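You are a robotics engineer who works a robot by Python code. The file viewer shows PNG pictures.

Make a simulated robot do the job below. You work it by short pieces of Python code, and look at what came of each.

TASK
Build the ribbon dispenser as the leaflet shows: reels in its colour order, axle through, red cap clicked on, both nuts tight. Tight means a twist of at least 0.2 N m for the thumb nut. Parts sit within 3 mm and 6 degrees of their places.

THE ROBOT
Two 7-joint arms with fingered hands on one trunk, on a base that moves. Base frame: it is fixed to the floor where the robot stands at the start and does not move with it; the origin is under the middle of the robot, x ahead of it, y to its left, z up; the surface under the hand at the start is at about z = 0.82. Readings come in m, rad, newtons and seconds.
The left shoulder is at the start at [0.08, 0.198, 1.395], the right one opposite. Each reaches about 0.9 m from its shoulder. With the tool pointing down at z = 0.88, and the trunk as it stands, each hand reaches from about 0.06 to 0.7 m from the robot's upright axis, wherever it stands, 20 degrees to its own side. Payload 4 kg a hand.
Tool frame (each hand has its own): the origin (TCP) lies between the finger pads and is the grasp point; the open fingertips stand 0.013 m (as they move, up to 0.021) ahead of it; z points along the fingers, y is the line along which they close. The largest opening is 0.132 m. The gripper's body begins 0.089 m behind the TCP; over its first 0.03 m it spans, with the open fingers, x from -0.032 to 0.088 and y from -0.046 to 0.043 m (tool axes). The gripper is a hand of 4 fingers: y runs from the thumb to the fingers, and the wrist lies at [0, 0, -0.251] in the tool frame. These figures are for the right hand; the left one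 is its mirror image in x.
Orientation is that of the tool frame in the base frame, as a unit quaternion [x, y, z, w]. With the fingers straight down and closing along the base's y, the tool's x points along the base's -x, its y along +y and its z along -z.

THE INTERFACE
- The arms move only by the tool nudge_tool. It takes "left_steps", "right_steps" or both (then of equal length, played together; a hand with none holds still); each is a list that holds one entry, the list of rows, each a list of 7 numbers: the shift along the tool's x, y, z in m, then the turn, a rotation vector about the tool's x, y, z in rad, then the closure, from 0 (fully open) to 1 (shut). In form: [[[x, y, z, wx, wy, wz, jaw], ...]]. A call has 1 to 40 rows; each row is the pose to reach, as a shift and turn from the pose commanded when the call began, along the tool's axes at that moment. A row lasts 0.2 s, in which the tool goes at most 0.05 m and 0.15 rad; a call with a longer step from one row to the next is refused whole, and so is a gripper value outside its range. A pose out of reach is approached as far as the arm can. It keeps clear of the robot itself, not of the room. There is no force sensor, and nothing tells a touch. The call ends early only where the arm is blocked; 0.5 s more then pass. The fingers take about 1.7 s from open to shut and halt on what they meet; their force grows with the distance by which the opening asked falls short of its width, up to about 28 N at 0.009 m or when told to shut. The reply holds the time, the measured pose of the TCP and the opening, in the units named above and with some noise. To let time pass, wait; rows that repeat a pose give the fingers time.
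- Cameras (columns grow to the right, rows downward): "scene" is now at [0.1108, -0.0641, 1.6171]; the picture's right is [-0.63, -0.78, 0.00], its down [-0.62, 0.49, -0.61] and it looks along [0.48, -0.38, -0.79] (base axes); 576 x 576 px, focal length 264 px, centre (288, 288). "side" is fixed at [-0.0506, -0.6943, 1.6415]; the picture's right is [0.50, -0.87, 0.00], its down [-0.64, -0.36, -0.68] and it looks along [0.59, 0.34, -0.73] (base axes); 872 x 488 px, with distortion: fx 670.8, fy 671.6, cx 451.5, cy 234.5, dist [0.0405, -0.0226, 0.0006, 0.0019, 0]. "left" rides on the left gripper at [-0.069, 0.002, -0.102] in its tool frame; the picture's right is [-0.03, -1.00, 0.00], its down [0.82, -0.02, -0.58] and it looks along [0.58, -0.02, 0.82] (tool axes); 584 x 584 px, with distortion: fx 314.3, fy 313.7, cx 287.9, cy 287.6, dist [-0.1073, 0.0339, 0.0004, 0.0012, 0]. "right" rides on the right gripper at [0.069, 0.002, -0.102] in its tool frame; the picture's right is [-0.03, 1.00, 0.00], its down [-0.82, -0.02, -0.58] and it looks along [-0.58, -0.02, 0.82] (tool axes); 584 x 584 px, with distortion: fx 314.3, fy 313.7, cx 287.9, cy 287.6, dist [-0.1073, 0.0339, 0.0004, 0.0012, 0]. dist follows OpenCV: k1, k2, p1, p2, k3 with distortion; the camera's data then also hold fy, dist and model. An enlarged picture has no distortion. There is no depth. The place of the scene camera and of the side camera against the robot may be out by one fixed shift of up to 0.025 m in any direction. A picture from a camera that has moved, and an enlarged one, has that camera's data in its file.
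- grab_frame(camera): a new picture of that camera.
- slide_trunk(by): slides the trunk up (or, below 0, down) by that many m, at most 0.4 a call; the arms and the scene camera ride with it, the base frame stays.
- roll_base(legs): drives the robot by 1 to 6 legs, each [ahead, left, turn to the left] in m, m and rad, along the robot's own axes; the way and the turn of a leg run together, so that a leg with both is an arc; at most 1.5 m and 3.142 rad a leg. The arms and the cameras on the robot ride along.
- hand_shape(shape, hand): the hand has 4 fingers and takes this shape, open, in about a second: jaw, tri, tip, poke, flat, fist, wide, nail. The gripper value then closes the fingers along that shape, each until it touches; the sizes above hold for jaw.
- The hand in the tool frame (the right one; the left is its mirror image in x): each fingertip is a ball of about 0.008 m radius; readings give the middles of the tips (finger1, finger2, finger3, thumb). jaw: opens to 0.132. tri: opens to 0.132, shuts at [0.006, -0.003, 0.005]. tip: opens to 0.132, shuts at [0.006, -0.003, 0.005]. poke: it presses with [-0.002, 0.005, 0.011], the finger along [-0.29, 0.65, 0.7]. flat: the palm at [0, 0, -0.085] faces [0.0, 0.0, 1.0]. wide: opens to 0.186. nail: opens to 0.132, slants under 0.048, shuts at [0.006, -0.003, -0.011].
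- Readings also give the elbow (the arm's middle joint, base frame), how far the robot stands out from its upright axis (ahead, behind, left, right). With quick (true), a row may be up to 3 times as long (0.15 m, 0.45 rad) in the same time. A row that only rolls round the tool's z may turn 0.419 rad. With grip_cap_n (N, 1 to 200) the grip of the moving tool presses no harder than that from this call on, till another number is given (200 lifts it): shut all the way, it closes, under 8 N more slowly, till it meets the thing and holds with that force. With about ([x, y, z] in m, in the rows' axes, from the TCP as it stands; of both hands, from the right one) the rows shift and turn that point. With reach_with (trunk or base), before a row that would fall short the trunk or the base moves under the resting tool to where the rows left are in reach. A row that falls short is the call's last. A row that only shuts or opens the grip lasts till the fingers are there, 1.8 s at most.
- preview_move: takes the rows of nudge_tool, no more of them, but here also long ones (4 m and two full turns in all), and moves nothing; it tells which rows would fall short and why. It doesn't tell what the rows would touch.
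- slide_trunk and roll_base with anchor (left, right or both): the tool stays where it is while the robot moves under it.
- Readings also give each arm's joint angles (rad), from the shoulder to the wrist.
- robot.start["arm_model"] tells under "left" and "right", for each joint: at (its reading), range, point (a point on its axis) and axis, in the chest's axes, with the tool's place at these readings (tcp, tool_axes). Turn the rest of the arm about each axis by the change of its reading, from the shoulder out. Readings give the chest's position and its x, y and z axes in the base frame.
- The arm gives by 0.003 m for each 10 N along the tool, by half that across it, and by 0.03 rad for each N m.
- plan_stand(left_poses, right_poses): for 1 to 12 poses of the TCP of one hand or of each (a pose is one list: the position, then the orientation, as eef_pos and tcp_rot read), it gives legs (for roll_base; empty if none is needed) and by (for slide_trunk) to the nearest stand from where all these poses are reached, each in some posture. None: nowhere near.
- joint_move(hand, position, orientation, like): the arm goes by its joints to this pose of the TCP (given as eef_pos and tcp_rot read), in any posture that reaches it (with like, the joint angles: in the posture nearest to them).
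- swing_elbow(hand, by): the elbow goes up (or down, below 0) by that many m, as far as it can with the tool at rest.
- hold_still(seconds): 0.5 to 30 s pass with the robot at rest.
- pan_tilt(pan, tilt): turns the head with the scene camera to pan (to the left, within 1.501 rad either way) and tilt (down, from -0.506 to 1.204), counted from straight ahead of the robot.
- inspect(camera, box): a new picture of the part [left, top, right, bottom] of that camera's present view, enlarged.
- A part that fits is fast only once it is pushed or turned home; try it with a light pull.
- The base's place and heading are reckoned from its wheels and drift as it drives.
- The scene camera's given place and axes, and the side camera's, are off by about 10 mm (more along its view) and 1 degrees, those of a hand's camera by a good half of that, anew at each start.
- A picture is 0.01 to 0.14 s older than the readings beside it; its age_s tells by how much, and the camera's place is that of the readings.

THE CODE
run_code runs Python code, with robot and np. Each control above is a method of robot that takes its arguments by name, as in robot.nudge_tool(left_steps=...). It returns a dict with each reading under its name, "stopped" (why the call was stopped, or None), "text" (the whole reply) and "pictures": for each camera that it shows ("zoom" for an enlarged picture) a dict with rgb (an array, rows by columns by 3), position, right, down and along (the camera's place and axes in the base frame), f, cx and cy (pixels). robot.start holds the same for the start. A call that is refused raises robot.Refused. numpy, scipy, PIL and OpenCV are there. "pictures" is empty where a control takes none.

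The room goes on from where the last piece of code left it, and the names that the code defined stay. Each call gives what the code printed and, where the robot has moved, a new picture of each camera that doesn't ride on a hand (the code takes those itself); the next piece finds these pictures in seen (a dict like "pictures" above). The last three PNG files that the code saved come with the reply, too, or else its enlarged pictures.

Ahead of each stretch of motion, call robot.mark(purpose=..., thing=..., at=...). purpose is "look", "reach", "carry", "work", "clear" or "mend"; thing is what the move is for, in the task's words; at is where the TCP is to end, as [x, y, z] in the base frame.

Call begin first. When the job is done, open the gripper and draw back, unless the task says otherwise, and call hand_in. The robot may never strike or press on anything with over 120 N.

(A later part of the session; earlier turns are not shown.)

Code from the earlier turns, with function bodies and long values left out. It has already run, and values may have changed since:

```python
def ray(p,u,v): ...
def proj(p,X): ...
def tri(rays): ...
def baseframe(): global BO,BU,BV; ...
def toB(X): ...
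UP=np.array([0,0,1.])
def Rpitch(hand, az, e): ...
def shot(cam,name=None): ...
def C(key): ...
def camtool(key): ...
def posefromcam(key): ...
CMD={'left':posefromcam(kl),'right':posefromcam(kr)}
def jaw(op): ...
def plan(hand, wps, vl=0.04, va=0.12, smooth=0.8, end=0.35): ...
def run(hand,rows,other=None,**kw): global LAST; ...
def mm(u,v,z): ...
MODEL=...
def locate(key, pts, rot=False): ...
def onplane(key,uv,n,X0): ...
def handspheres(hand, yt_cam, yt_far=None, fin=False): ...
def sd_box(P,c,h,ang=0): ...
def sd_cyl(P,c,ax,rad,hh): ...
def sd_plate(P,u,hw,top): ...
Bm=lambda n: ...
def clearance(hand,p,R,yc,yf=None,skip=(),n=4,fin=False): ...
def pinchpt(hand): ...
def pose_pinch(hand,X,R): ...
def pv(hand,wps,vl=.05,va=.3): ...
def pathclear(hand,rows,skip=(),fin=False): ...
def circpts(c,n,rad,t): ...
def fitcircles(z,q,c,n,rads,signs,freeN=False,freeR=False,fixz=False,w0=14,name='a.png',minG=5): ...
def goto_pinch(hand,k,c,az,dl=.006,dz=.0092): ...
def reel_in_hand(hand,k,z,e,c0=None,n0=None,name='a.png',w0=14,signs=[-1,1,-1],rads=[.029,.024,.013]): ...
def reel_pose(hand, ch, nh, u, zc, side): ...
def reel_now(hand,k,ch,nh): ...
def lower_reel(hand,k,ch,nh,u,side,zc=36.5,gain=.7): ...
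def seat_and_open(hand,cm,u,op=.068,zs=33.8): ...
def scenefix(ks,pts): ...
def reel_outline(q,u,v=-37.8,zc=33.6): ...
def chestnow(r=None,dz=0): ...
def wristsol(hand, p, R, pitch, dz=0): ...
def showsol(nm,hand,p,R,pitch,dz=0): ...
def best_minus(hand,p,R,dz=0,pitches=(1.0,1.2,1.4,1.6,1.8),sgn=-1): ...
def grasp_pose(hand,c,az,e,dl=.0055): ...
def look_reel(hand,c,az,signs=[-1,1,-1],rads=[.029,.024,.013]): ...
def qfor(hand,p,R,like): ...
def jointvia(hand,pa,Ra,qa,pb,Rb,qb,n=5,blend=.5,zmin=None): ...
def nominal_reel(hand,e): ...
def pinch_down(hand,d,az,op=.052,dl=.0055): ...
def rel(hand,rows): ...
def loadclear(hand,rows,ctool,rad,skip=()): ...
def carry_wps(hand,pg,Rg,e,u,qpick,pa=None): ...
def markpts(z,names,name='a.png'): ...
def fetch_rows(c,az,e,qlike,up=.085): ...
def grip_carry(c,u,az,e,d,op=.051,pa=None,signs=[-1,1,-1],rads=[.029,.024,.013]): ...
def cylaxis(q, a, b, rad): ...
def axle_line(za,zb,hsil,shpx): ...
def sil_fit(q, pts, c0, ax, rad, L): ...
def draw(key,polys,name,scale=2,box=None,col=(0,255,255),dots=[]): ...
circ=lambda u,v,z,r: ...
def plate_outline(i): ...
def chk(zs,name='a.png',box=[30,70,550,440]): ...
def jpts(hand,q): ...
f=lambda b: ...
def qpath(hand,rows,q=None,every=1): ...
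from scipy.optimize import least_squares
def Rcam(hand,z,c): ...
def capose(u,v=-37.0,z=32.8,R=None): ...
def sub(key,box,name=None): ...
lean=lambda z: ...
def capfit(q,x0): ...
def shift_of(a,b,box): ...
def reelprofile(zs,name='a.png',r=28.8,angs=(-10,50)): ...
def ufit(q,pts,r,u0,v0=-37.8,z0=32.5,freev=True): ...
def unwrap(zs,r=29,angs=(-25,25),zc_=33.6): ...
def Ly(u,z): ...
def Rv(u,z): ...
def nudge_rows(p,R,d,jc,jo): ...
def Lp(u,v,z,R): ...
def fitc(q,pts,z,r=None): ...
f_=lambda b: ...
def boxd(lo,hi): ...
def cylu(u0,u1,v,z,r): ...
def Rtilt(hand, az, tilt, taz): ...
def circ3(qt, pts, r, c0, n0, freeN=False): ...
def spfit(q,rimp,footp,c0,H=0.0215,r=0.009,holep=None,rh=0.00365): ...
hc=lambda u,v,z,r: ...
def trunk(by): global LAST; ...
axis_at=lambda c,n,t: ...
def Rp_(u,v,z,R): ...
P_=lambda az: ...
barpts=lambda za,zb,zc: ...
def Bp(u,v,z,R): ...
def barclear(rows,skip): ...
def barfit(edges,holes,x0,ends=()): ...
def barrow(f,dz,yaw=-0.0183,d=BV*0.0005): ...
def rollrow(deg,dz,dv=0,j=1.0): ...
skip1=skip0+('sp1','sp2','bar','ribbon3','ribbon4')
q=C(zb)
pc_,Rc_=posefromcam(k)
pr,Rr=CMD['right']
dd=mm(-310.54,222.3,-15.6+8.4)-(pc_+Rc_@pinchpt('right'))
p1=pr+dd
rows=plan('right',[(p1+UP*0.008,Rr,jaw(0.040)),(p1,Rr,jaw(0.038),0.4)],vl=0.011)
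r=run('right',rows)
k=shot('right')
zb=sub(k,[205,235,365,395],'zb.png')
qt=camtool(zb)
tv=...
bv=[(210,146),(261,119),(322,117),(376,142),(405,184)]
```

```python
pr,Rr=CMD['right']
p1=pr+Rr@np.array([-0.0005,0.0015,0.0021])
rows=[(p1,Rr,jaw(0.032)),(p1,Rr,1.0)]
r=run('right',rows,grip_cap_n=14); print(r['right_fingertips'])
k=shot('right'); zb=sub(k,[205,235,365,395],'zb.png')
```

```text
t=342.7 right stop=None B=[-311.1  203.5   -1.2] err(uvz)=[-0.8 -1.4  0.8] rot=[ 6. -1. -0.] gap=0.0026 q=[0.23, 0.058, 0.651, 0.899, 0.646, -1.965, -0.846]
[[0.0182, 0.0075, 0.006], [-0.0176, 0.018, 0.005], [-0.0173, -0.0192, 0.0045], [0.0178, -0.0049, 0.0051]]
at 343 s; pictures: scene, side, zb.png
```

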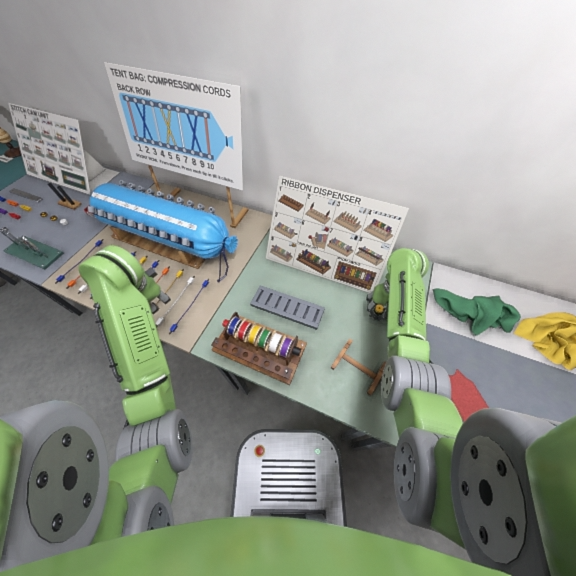

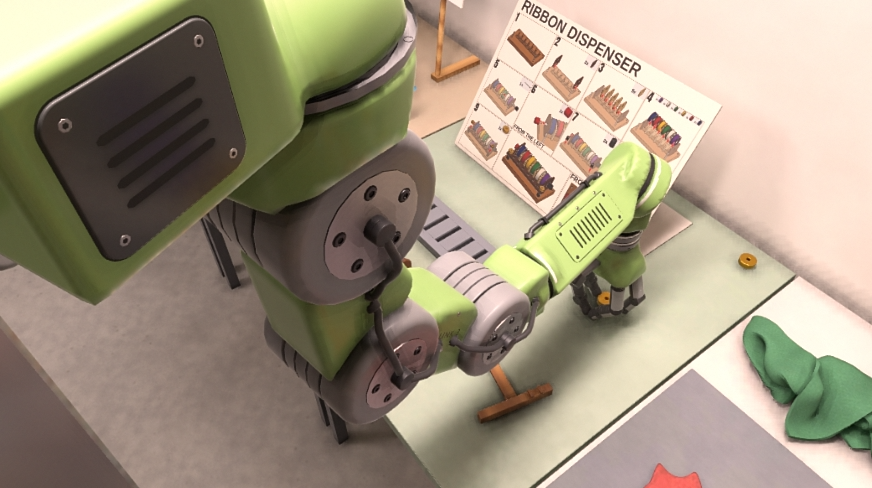

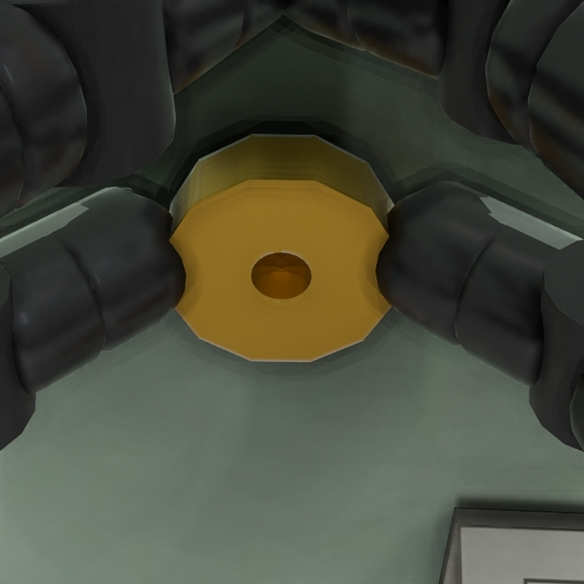

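```python
zn0=zb
pr,Rr=CMD['right']
RnL=Rpitch('right',205,90)
robot.mark(purpose='carry',thing='thumb nut',at=Rp_(112.2,-103.9,53,RnL).tolist())
rows=[(pr+UP*h/1000,Rr,1.0) for h in (4,11,19,27)]
r=run('right',rows); print(r['right_fingertips'])
k=shot('right'); zb=sub(k,[205,235,365,395],'zb.png'); print(shift_of(zn0,zb,(215,225,350,345)))
```

```text
t=344.1 right stop=None B=[-311.3  203.5   24.5] err(uvz)=[-1.  -1.3 -0.5] rot=[ 6.  0. -0.] gap=0.0025 q=[0.232, 0.021, 0.731, 0.922, 0.7, -2.068, -0.792]
[[0.0183, 0.0063, 0.0046], [-0.0176, 0.018, 0.005], [-0.0183, -0.0182, 0.0052], [0.0177, -0.0028, 0.0049]]
(np.float32(-0.0), np.float32(2.1), 1.0)
at 344 s; pictures: scene, side, zb.png
```

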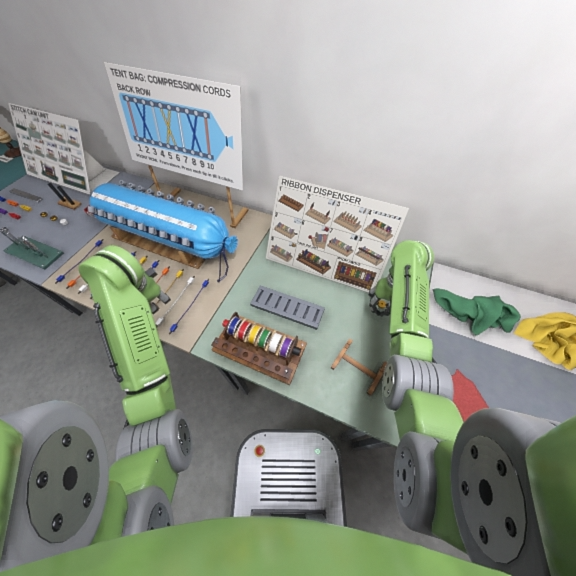

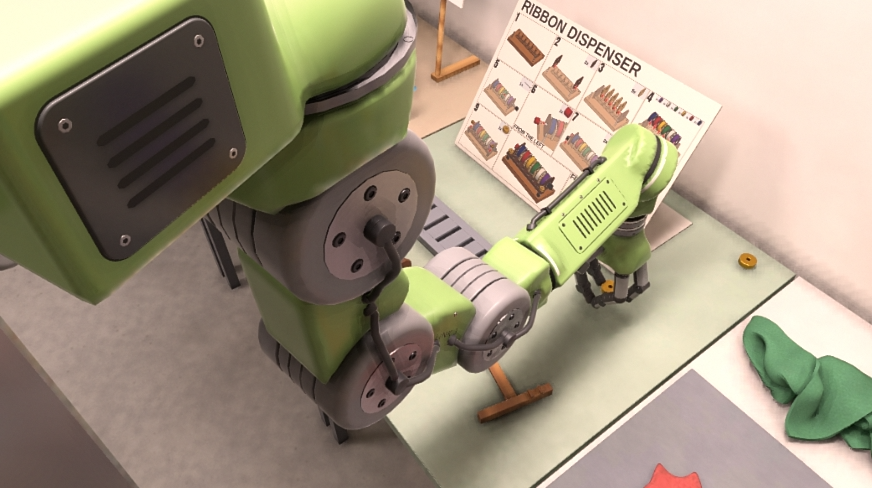

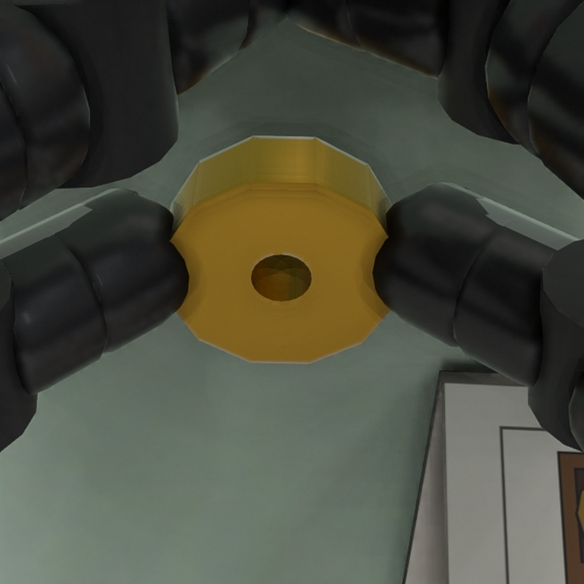

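```python
skn=skip1+('nut1','nut2','stud1','stud-1','baron','table','base')
for nm,u in (('L',112.2),('R',-112.2)):
    for zp in (52,38.5):
        out=[]
        for az in range(90,275,10):
            R=Rpitch('right',az,90); p=pose_pinch('right',mm(u,-103.9,zp),R)
            out.append((az,min(clearance('right',p,R,6,19,skip=skn,n=1)[0][0],clearance('right',p,R,28,28,skip=skn,n=1)[0][0])))
        print(nm,zp,[(a,round(c)) for a,c in out])
RnL=Rpitch('right',200,90); offR=np.array([-0.7,-1.2,1.5])
W=[(mm(-270,165,80),Rpitch('right',187,90),1.0),(mm(-60,10,108),Rpitch('right',193,90),1.0),(mm(80,-105,92),RnL,1.0),(Rp_(112.2,-103.9,61,RnL),RnL,1.0,0.6)]
rows=[(p,R,1.0) for p,R,_ in plan('right',W,vl=0.04,va=0.1)]
print(len(rows),pathclear('right',[(p,R,jaw(0.027)) for p,R,j in rows],skip1+('nut1',))); qpath('right',rows,every=4)
g=robot.preview_move(right_steps=[rel('right',rows)]); print(g['text'][:60])
```

```text
L 52 [(90, -2), (100, 4), (110, 8), (120, 11), (130, 14), (140, 18), (150, 21), (160, 24), (170, 22), (180, 18), (190, 15), (200, 12), (210, 8), (220, 3), (230, -1), (240, -5), (250, -6), (260, -6), (270, -2)]
L 38.5 [(90, -3), (100, 2), (110, 7), (120, 11), (130, 14), (140, 17), (150, 20), (160, 23), (170, 21), (180, 18), (190, 15), (200, 11), (210, 7), (220, 2), (230, -3), (240, -7), (250, -11), (260, -10), (270, -4)]
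R 52 [(90, -2), (100, -6), (110, -6), (120, -5), (130, -1), (140, 3), (150, 8), (160, 12), (170, 15), (180, 18), (190, 22), (200, 24), (210, 21), (220, 18), (230, 14), (240, 11), (250, 8), (260, 4), (270, -2)]
R 38.5 [(90, -4), (100, -10), (110, -11), (120, -7), (130, -3), (140, 2), (150, 7), (160, 11), (170, 15), (180, 18), (190, 21), (200, 23), (210, 20), (220, 17), (230, 14), (240, 11), (250, 7), (260, 2), (270, -3)]
16 [(12.9, 15, 'plate1', 'fingerFar'), (14.8, 14, 'stud1', 'fingerFar')]
[-299.  194.   40.] [ 0.2  -0.02  0.78  0.95  0.73 -2.12 -0.74] 0.0
[-189.  105.   91.] [-0.12 -0.28  1.07  1.06  0.87 -2.34 -0.35] 0.0
[-62.  11. 106.] [-0.51 -0.26  1.15  0.97  0.88 -2.35 -0.02] 0.0
[ 60. -89.  94.] [-0.84  0.03  0.97  0.76  0.78 -2.21  0.12] 0.0
[ 107. -120.   64.] [-0.93  0.24  0.77  0.65  0.68 -2.04  0.08] 0.0
every row is in reach
right fingertips at the last pose, as
at 344 s; pictures: scene, side
```

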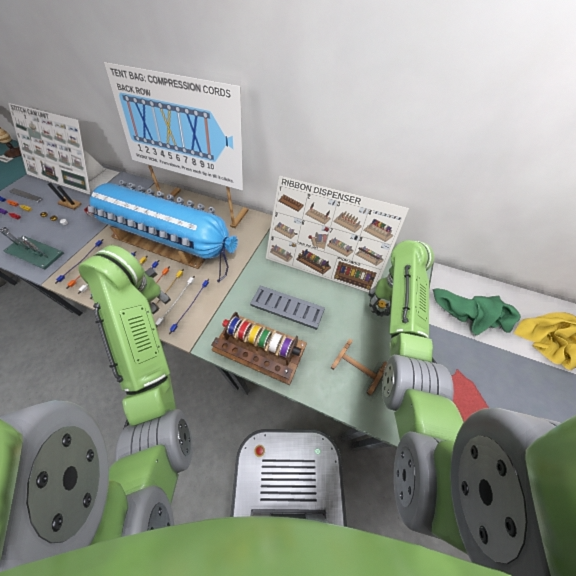

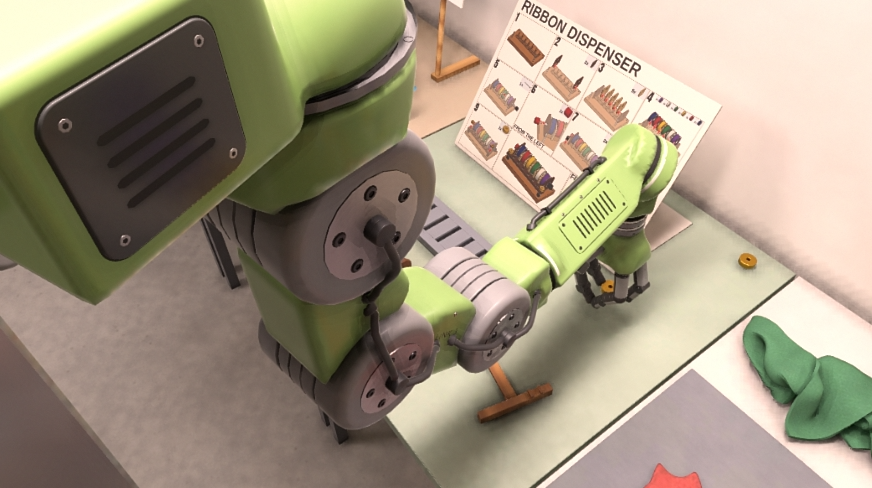

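```python
RnL=Rpitch('right',208,90)
W=[(mm(-270,165,80),Rpitch('right',188,90),1.0),(mm(-60,10,108),Rpitch('right',198,90),1.0),(mm(80,-105,92),RnL,1.0),(Rp_(112.2,-103.9,61,RnL),RnL,1.0,0.6)]
rows=[(p,R,1.0) for p,R,_ in plan('right',W,vl=0.04,va=0.1)]
park2=mm(335,-130,158); Rpark2=Rtilt('left',97,9,75)
rl=plan('left',[(park2,Rpark2,jaw(0.07))],vl=0.02,va=0.12)
qpath('left',rl,every=5)
n=max(len(rl),len(rows)); pad=lambda a:a+[a[-1]]*(n-len(a))
g=robot.preview_move(left_steps=[rel('left',pad(rl))],right_steps=[rel('right',pad(rows))]); print(len(rl),len(rows),g['text'][:60])
assert 'every row is in reach' in g['text']
r=run('right',rows,rl); print(r['right_fingertips'])
k=shot('right','r.png'); zb=sub(k,[205,235,365,395],'zb.png'); print(shift_of(zn0,zb,(215,225,350,345)))
kl=shot('left','l.png')
```

```text
[293. -92. 179.] [ 0.35 -0.36  0.87  1.66  2.33  2.11 -0.35] 0.0
[ 315. -112.  168.] [ 0.47 -0.3   1.03  1.38  2.3   2.28 -1.09] 0.0
[ 335. -130.  158.] [ 0.5  -0.23  1.15  1.08  2.19  2.36 -1.68] 0.0
11 16 every row is in reach
left fingertips at the last pose, as n
t=348.6 right stop=None B=[ 103.8 -119.8   68.3] err(uvz)=[-0.7 -1.3  3.8] rot=[-0.  4. -7.] gap=0.0025 q=[-0.925, 0.211, 0.782, 0.693, 0.702, -2.07, -0.03]
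t=348.6 left stop=None B=[ 333.9 -127.   158.3] err(uvz)=[-1.1  3.   0.3] rot=[-2. -1.  1.] gap=0.0694 q=[0.494, -0.236, 1.157, 1.091, 2.19, 2.37, -1.681]
[[0.0183, 0.0063, 0.0046], [-0.0176, 0.018, 0.005], [-0.0183, -0.0182, 0.0052], [0.0177, -0.0028, 0.0049]]
(np.float32(0.7), np.float32(3.1), 0.93)
at 349 s; pictures: scene, side, r.png, zb.png, l.png
```

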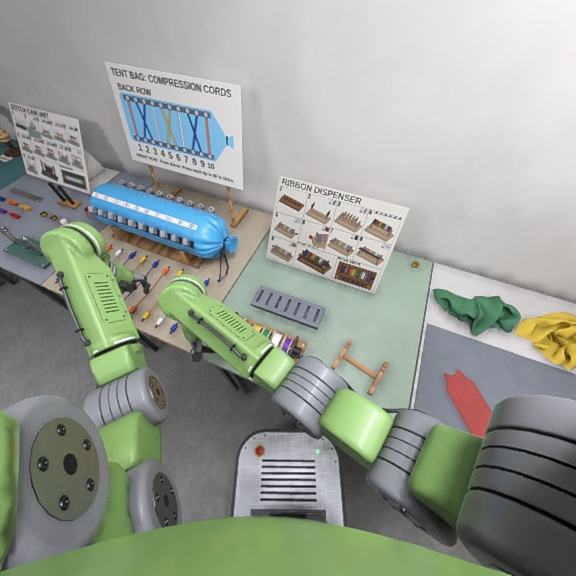

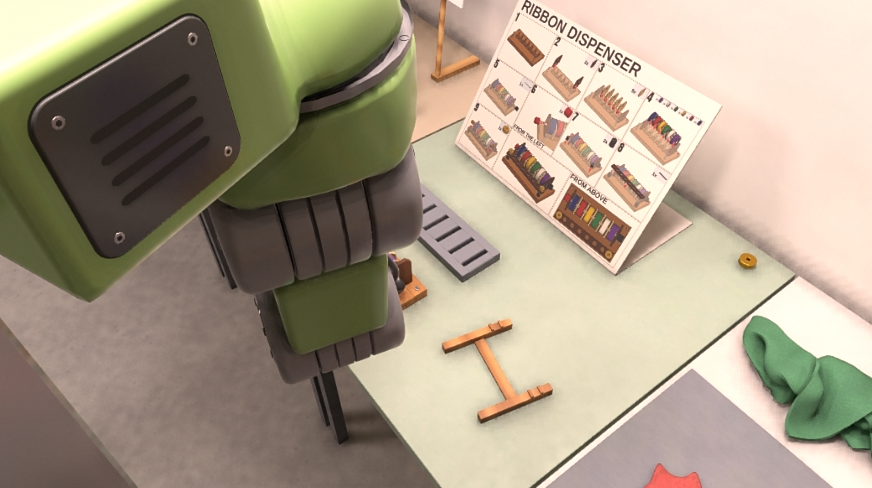

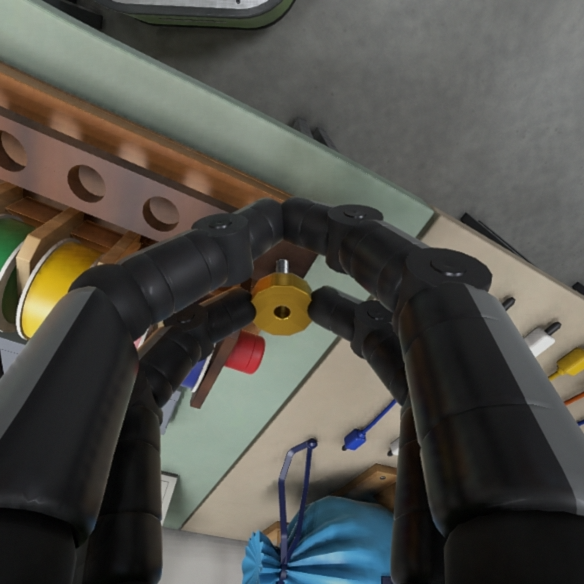

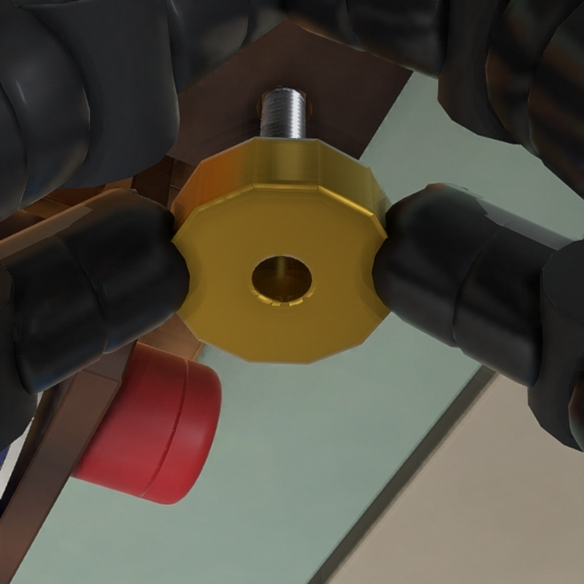

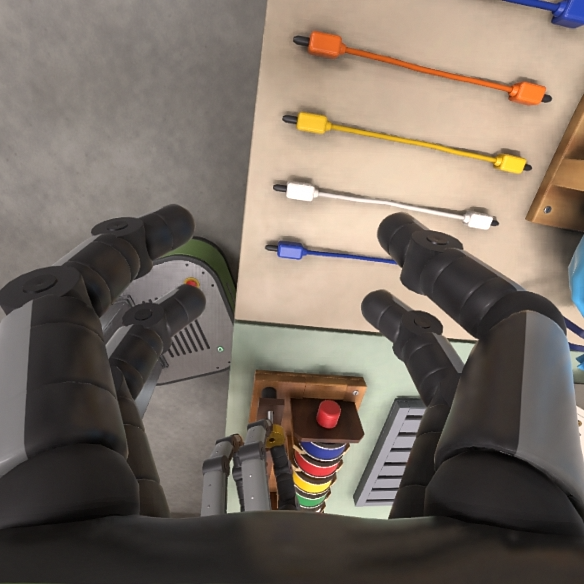

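```python
za=sub(k,[0,100,220,320],'za.png'); zl=sub(kl,[235,365,375,505],'zl.png'); zl2=sub(kl,[245,385,305,445],'zl2.png')
```

```text
at 349 s; pictures: za.png, zl.png, zl2.png
```

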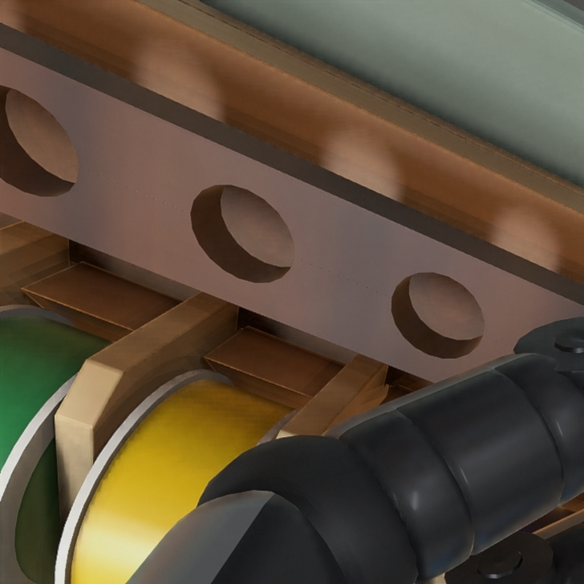

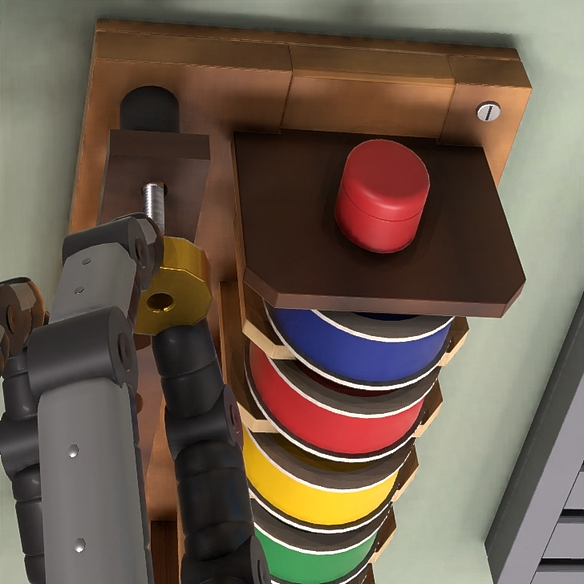

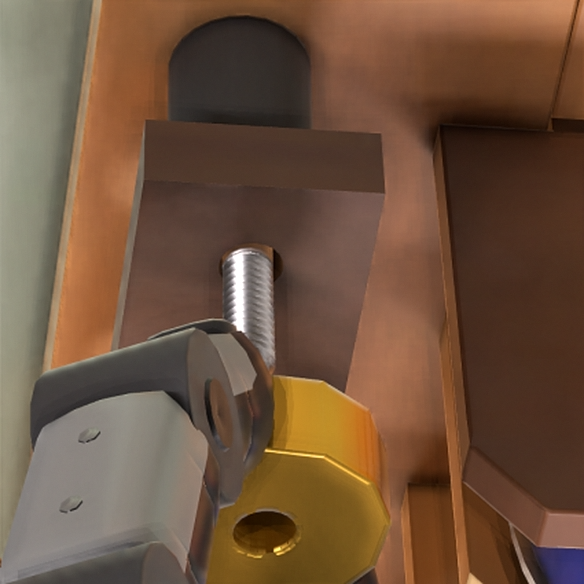

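```python
MODEL['ringL']=(112.2,-103.9,31.5); MODEL['ringR']=(-112.2,-103.9,31.5)
for u in (85,51,17,-17,-51,-85): MODEL['bar%d'%u]=(u,-103.9,30.5)
pvL,RvL=locate(kl,[(zl,'screwL',488,112),(zl,'cFL',95,57),(zl,'cBL',533,88),(zl2,'d1bnL',440,125),(zl,'d1bfL',486,146),(zl2,'ringL',248,264.5),(zl,'d4snL',0,0)][:6])
for p_ in ((143,180),(385,193),(146,120),(382,133)): print(np.round(toB(onplane(zl2,p_,BU,mm(125,0,0)))*1000,1) if np.abs(onplane(zl2,p_,BU,mm(125,0,0))).max()<5 else onplane(zl2,p_,BU,mm(125,0,0)))
pvR,RvR=locate(k,[(za,'bar17',243,233),(za,'bar51',438,315),(zb,'ringL',283,108.6),(zb,'ringL',283,108.6),(zb,'ringL',283,108.6),(za,'d4snL',122,371),(za,'d4snR',86,358)])
X=tri([ray(C(zb),282,278),ray(C(zl2),265,533)]); print(X)
qt=camtool(zb)
tv=[(172,240),(198,208),(254,184),(318,185),(372,214),(363,343),(309,363),(248,361),(197,337)]
bv=[(200,161),(252,138),(316,139),(368,166)]
ct,nt,e1=circ3(qt,tv,0.0135,[-0.018,0,0.003],[0,0,1]); cb_,nb_,e2=circ3(qt,bv,0.0135,[-0.018,0,0.012],[0,0,1]); print(ct,cb_,e1,e2)
print('nut top',toB(pvR+RvR@(ct/1000))*1000,'bottom',toB(pvR+RvR@(cb_/1000))*1000,'tool z in B',[round(float(RvR[:,2]@d),4) for d in (BU,BV)])
```

```text
res [ 1.  -0.3  0.3  0.8  0.7  0.3 -0.5 -4.5 -3.1 -0.9  0.8  4.1] extra [-0.1  0.5 -0.5  1.5 -1.2 -1.4] TCP [ 334.3 -127.8  159.3]
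[ 125.  -117.7   31.1]
[125.  -89.6  30.9]
[ 125.  -117.5   22.1]
[125.  -89.5  21.9]
res [ 3.2 -0.5  0.9 -1.5 -0.2 -0.4 -0.2 -0.4 -0.2 -0.4 -1.4  2.  -2.   1.7] extra [ 0.5 -0.  -2.3 -0.  -0.9 -1.6] TCP [ 103.8 -120.5   69.5]
(array([ 0.4739, -0.087 ,  0.9046]), [np.float64(0.00017582126890979314), np.float64(0.00017582126890983393)])
[-20.6992   0.1444   3.9436] [-18.2711   0.0521   9.3595] 0.09837736842511699 0.030684856248503964
nut top [ 113.5956 -102.2626   65.529 ] bottom [ 112.3971 -104.3709   60.1109] tool z in B [0.0024, -0.0004]
at 349 s; pictures: none, as the robot has not moved
```

```python
def nutfit(obs,x0,H=9.2,show=None):
    # obs: list of (zoomkey, 'top'/'bot'/'hole', [px...]); top = upper edge of the side wall; x = centre of that edge
    def frame(x):
        n=UP+BU*x[3]+BV*x[4]; n/=np.linalg.norm(n); a=BU-n*(BU@n); a/=np.linalg.norm(a); b=np.cross(a,n)
        return mm(*x[:3]),n,a,b
    def verts(x,kind):
        c,n,a,b=frame(x); th=x[5]+np.arange(12)*np.pi/6
        if kind=='hole': return [c+n*0.0001]
        return [c-n*(H/1000 if kind=='bot' else 0)+x[6]/1000*(a*np.cos(t)+b*np.sin(t)) for t in th]
    def resid(x):
        out=[]
        for zk,kind,pts in obs:
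            q=C(zk); P=np.array([proj(q,X) for X in verts(x,kind)]); sc=np.linalg.norm(q['position']-mm(*x[:3]))*1000/q['f']
            for pt in pts:
                d=P-np.array(pt); out+=list(d[np.argmin((d**2).sum(1))]*sc)
        return np.r_[out,(x[6]-13.5)*3]
    best=None
    for th in np.arange(0,30,5):
        s=least_squares(resid,np.r_[x0,0,0,np.radians(th),13.5],x_scale=[1,1,1,.03,.03,.03,1])
        if best is None or s.cost<best.cost: best=s
    x=best.x; c,n,a,b=frame(x)
    print('top',np.round(x[:3],2),'bottom',np.round(toB(c-n*(H+0.4)/1000)*1000,2),'tilt uv',np.round(x[3:5],3),'phase',round(np.degrees(x[5])%30,1),'r',round(x[6],2),'res',round(float(np.abs(best.fun).max()),2))
    return x,c,n
tv=[(198,208),(254,184),(318,185),(372,214),(363,343),(309,363),(248,361),(197,337)]
x_,c_,n_=nutfit([(zb,'top',tv),(zb,'bot',bv),(zb,'hole',[(282,278)])],[113,-103,66])
x_,c_,n_=nutfit([(zb,'top',tv),(zb,'bot',bv),(zb,'hole',[(282,278)]),(zl2,'top',[(326,454),(377,486),(391,518),(374,567)]),(zl2,'bot',[(275,376),(323,380),(371,412)]),(zl2,'hole',[(265,533)])],[113,-103,66])
print('in tool',RvR.T@(c_-pvR)*1000,RvR.T@n_)
```

```text
top [ 113.37 -102.46   65.78] bottom [ 113.2  -102.45   56.18] tilt uv [ 0.017 -0.001] phase 21.3 r 13.51 res 0.34
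top [ 113.11 -102.73   66.34] bottom [ 113.11 -102.57   56.74] tilt uv [-0.    -0.017] phase 21.7 r 13.39 res 1.43
in tool [-20.0598  -0.0711   3.1364] [ 0.0142  0.0101 -0.9998]
at 349 s; pictures: none, as the robot has not moved
```

```python
nut_t=RvR.T@(c_-pvR); nutn_t=RvR.T@n_
pr,Rr=CMD['right']; d0=BU*(-0.00085)+BV*(-0.0012)
rows=[(pr+d0*a-UP*h/1000,Rr,1.0) for a,h in ((0.6,2.5),(1,6),(1,8.6))]
r=run('right',rows)
k=shot('right'); zb=sub(k,[205,235,365,395],'zb.png'); za=sub(k,[0,100,220,320],'za.png')
kl=shot('left'); zl2=sub(kl,[245,385,305,445],'zl2.png')
```

```text
t=349.6 right stop=None B=[ 101.7 -119.9   58.8] err(uvz)=[-1.9 -0.1  2.9] rot=[-0.  4. -7.] gap=0.0028 q=[-0.927, 0.209, 0.761, 0.695, 0.686, -2.04, -0.047]
at 350 s; pictures: scene, side, zb.png, za.png, zl2.png
```

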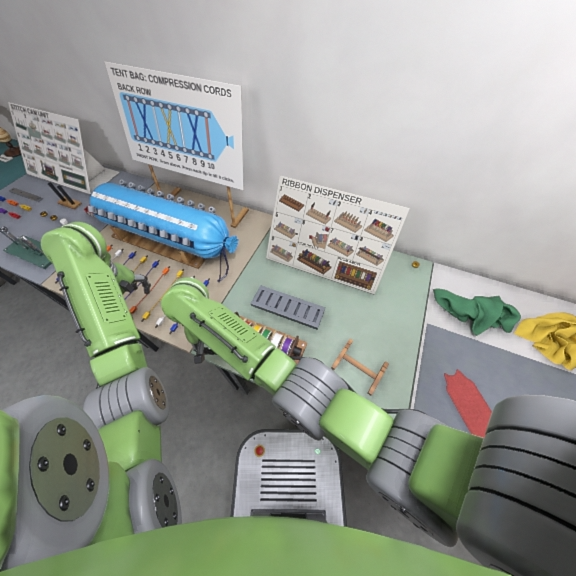

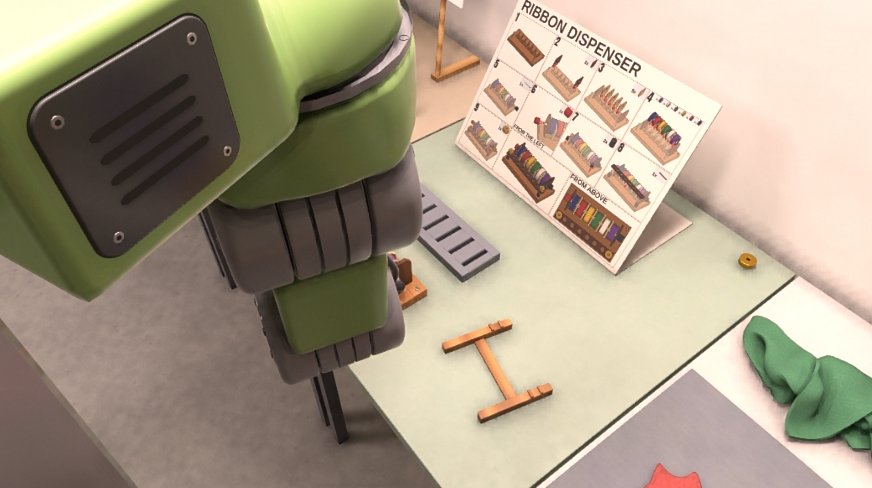

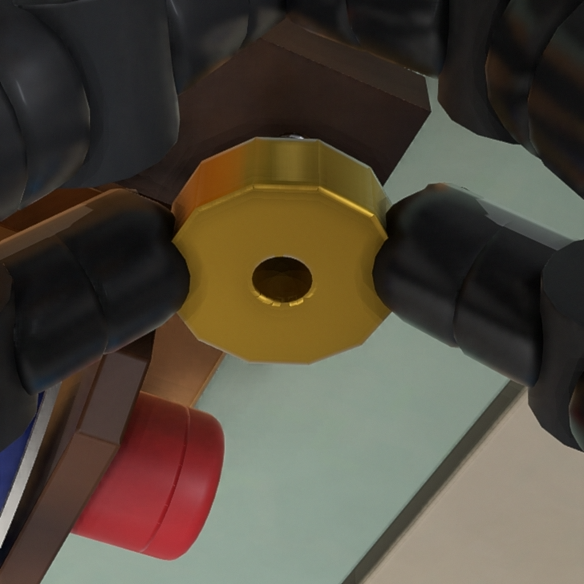

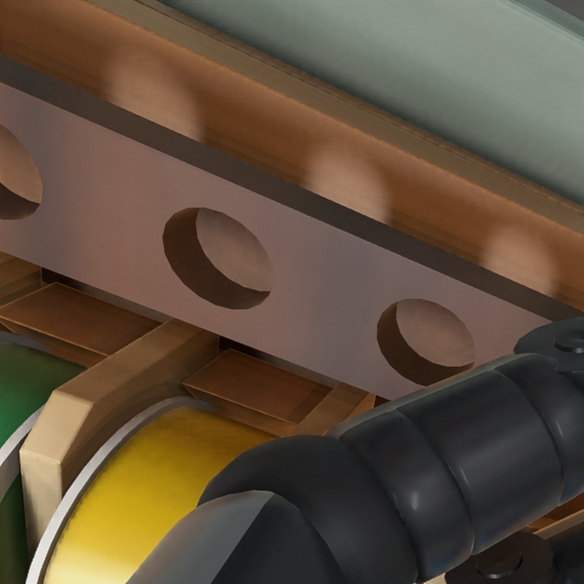

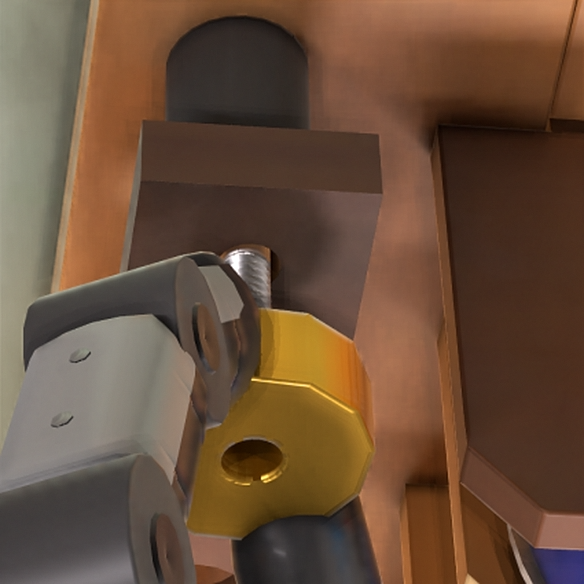

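```python
def relocL(kl,zl2,ring=(245.5,265)):
    zl=sub(kl,[235,365,375,505])
    return locate(kl,[(zl2,'d1bnL',437.5,125),(zl2,'ringL',*ring),(zl2,'ringL',*ring),(zl,'screwL',487,112),(zl,'cBL',532,88)])
relocL(kl,zl2)
pvR,RvR=locate(k,[(za,'bar17',218,258),(za,'bar51',425,343),(zb,'ringL',292,155),(zb,'ringL',292,155),(za,'d4snL',87,401),(za,'d4snR',52,389)])
print('by tool',toB(pvR+RvR@nut_t)*1000)
X=tri([ray(C(zb),282,278),ray(C(zl2),253,460)]); print('tri',toB(X[0])*1000,X[1])
```

```text
res [-0.9 -5.4  0.3  2.4  0.3  2.4  0.2 -0.3 -0.1  0.4] extra [-1.  -0.2 -1.7  1.7 -1.3 -1.1] TCP [ 335.3 -127.5  159.7]
res [ 2.7 -2.2  2.1 -2.7 -0.9  0.1 -0.9  0.1  1.   3.2 -3.4  1.5] extra [ 0.2  0.8 -0.9 -0.4 -1.  -0.8] TCP [ 102.3 -120.7   59.1]
by tool [ 111.6232 -102.8775   55.9064]
tri [ 111.4152 -103.4197   56.5877] [np.float64(0.00017024581312177596), np.float64(0.0001702458131217259)]
at 350 s; pictures: 896_zoom.png
```

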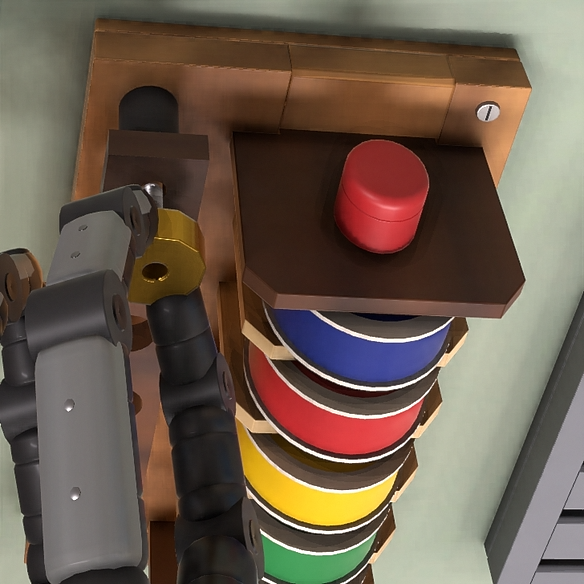

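```python
pr,Rr=CMD['right']; d0=BU*(0.0005)+BV*(-0.0005)
rows=[(pr+d0-UP*h/1000,Rr,1.0) for h in (0.2,1.6,3.2)]
r=run('right',rows)
k=shot('right'); zb1=sub(k,[205,235,365,395],'zb.png'); za=sub(k,[0,100,220,320],'za.png')
kl=shot('left'); zl3=sub(kl,[245,385,305,445],'zl2.png')
print('nut in hand',shift_of(zb,zb1,(215,225,350,345)))
print('left: bar',shift_of(zl2,zl3,(130,100,400,215)),'nut',shift_of(zl2,zl3,(262,370,350,500)))
```

```text
t=350.7 right stop=None B=[ 102.7 -121.7   55.3] err(uvz)=[-1.3 -1.4  2.6] rot=[-0.  4. -7.] gap=0.0028 q=[-0.929, 0.218, 0.749, 0.689, 0.677, -2.025, -0.052]
nut in hand (np.float32(-0.3), np.float32(-0.2), 0.99)
left: bar (np.float32(-0.3), np.float32(-2.6), 0.98) nut (np.float32(7.3), -18, 0.57)
at 351 s; pictures: scene, side, zb.png, za.png, zl2.png
```

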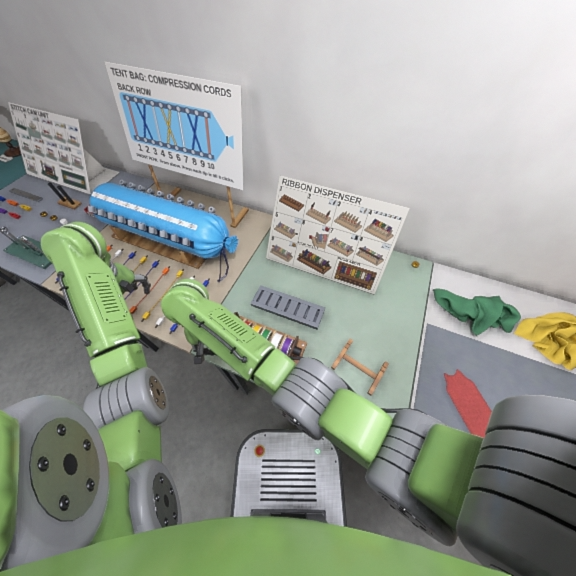

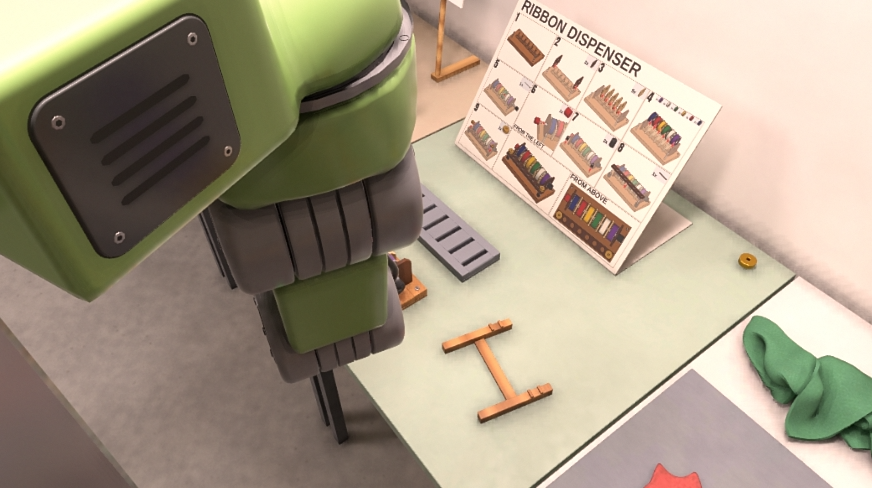

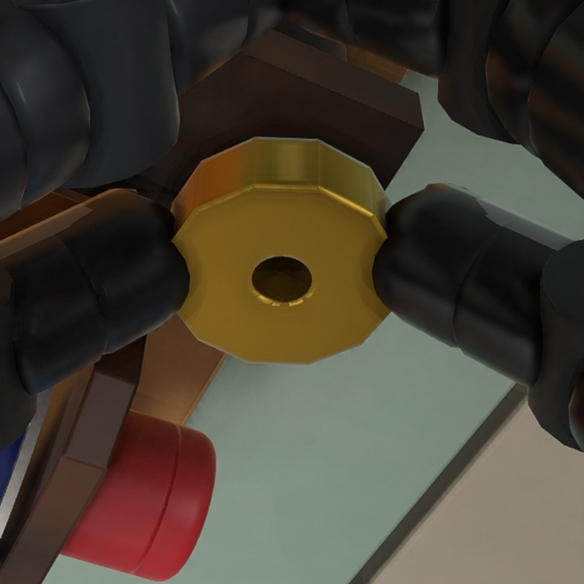

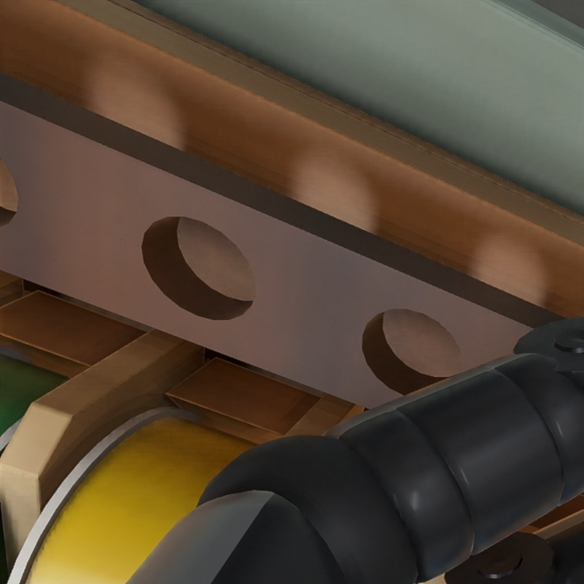

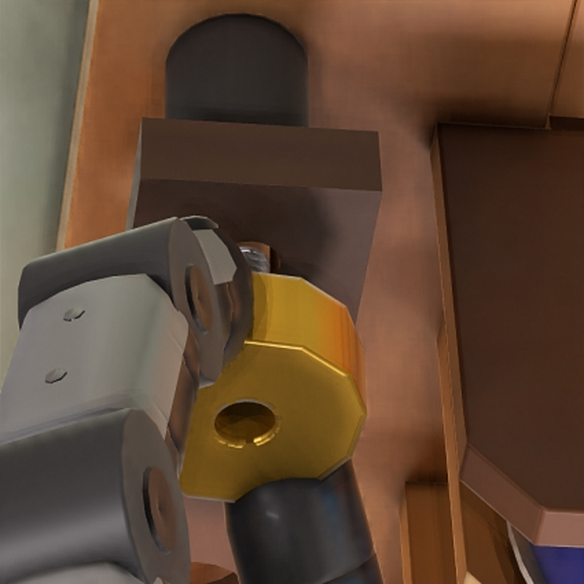

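```python
zref=zl2
def nutz(zl,hole):
    s=shift_of(zref,zl,(130,100,400,200)); p=(hole[0]-s[0],hole[1]-s[1])
    X=toB(onplane(zref,p,BU,mm(112.2,0,0)))*1000; return np.round(X,2)
print(nutz(zl3,(245,423)))
pr,Rr=CMD['right']
rows=[(pr-UP*h/1000,Rr,1.0) for h in (1.5,3,4.2)]
r=run('right',rows)
k=shot('right'); zb1=sub(k,[205,235,365,395],'zb.png')
kl=shot('left'); zl3=sub(kl,[245,385,305,445],'zl2.png')
print('nut in hand',shift_of(zb,zb1,(215,225,350,345)))
```

```text
[ 112.2  -104.19   53.01]
t=351.6 right stop=None B=[ 102.7 -120.3   50.8] err(uvz)=[-1.4  0.   2.3] rot=[-0.  4. -7.] gap=0.0028 q=[-0.929, 0.222, 0.737, 0.688, 0.67, -2.011, -0.059]
nut in hand (np.float32(-0.7), np.float32(-1.7), 0.76)
at 352 s; pictures: scene, side, zb.png, zl2.png
```

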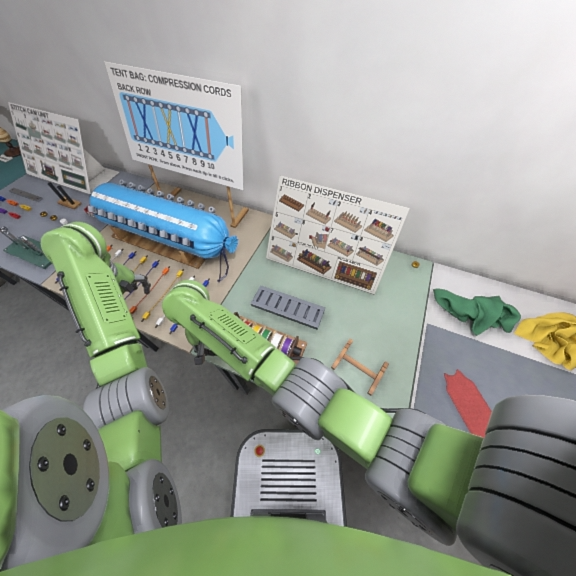

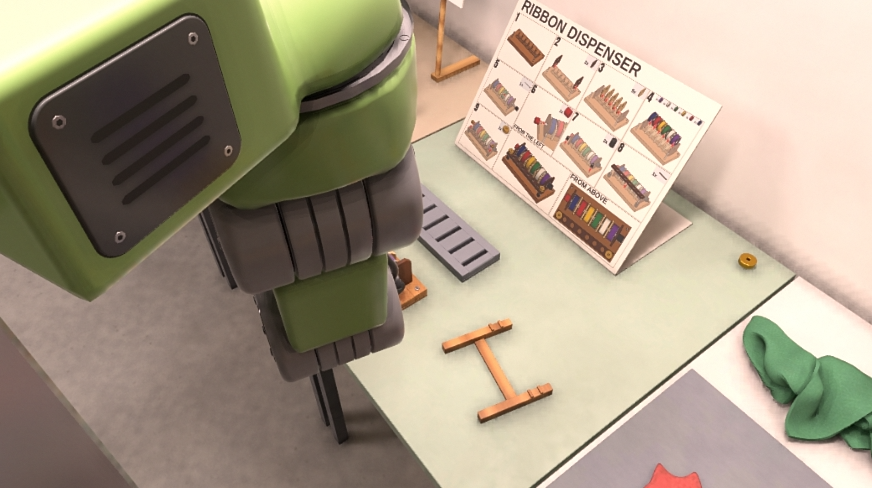

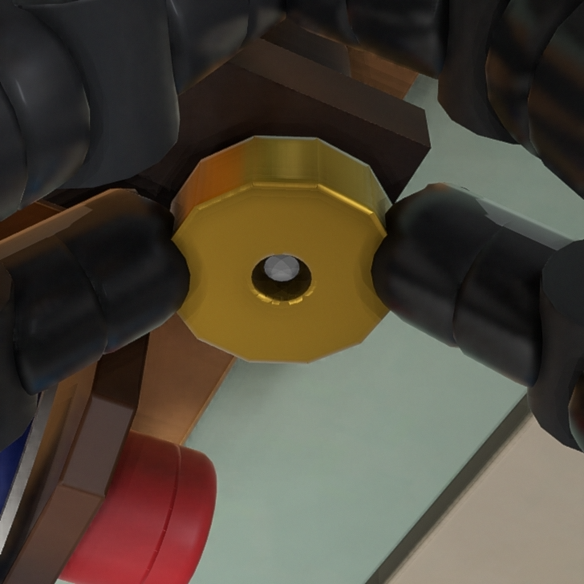

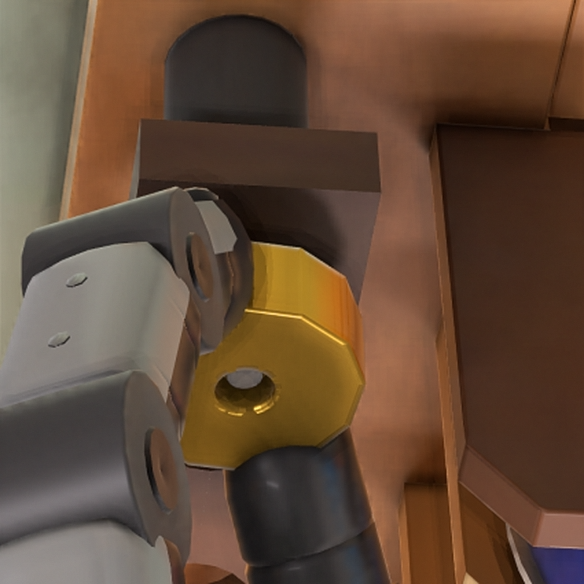

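```python
print(nutz(zl3,(245,390)))
pr,Rr=CMD['right']
rows=[(pr-UP*h/1000-BV*0.0002,Rr,1.0) for h in (1.5,3.2,4.5)]
r=run('right',rows); print(r['right_fingertips'])
k=shot('right'); zb1=sub(k,[205,235,365,395],'zb.png')
kl=shot('left'); zl3=sub(kl,[245,385,305,445],'zl2.png')
print('nut in hand',shift_of(zb,zb1,(215,165,350,235)))
```

```text
[ 112.2  -104.01   48.68]
t=352.5 right stop=None B=[ 102.8 -120.8   49.5] err(uvz)=[-1.3 -0.4  5.5] rot=[-1.  7. -7.] gap=0.003 q=[-0.929, 0.225, 0.73, 0.688, 0.661, -1.998, -0.066]
[[0.0183, 0.0063, 0.0046], [-0.0182, 0.0165, 0.0042], [-0.0183, -0.0182, 0.0052], [0.0177, -0.0028, 0.0049]]
nut in hand (np.float32(-3.2), np.float32(3.2), 0.97)
at 352 s; pictures: scene, side, zb.png, zl2.png
```

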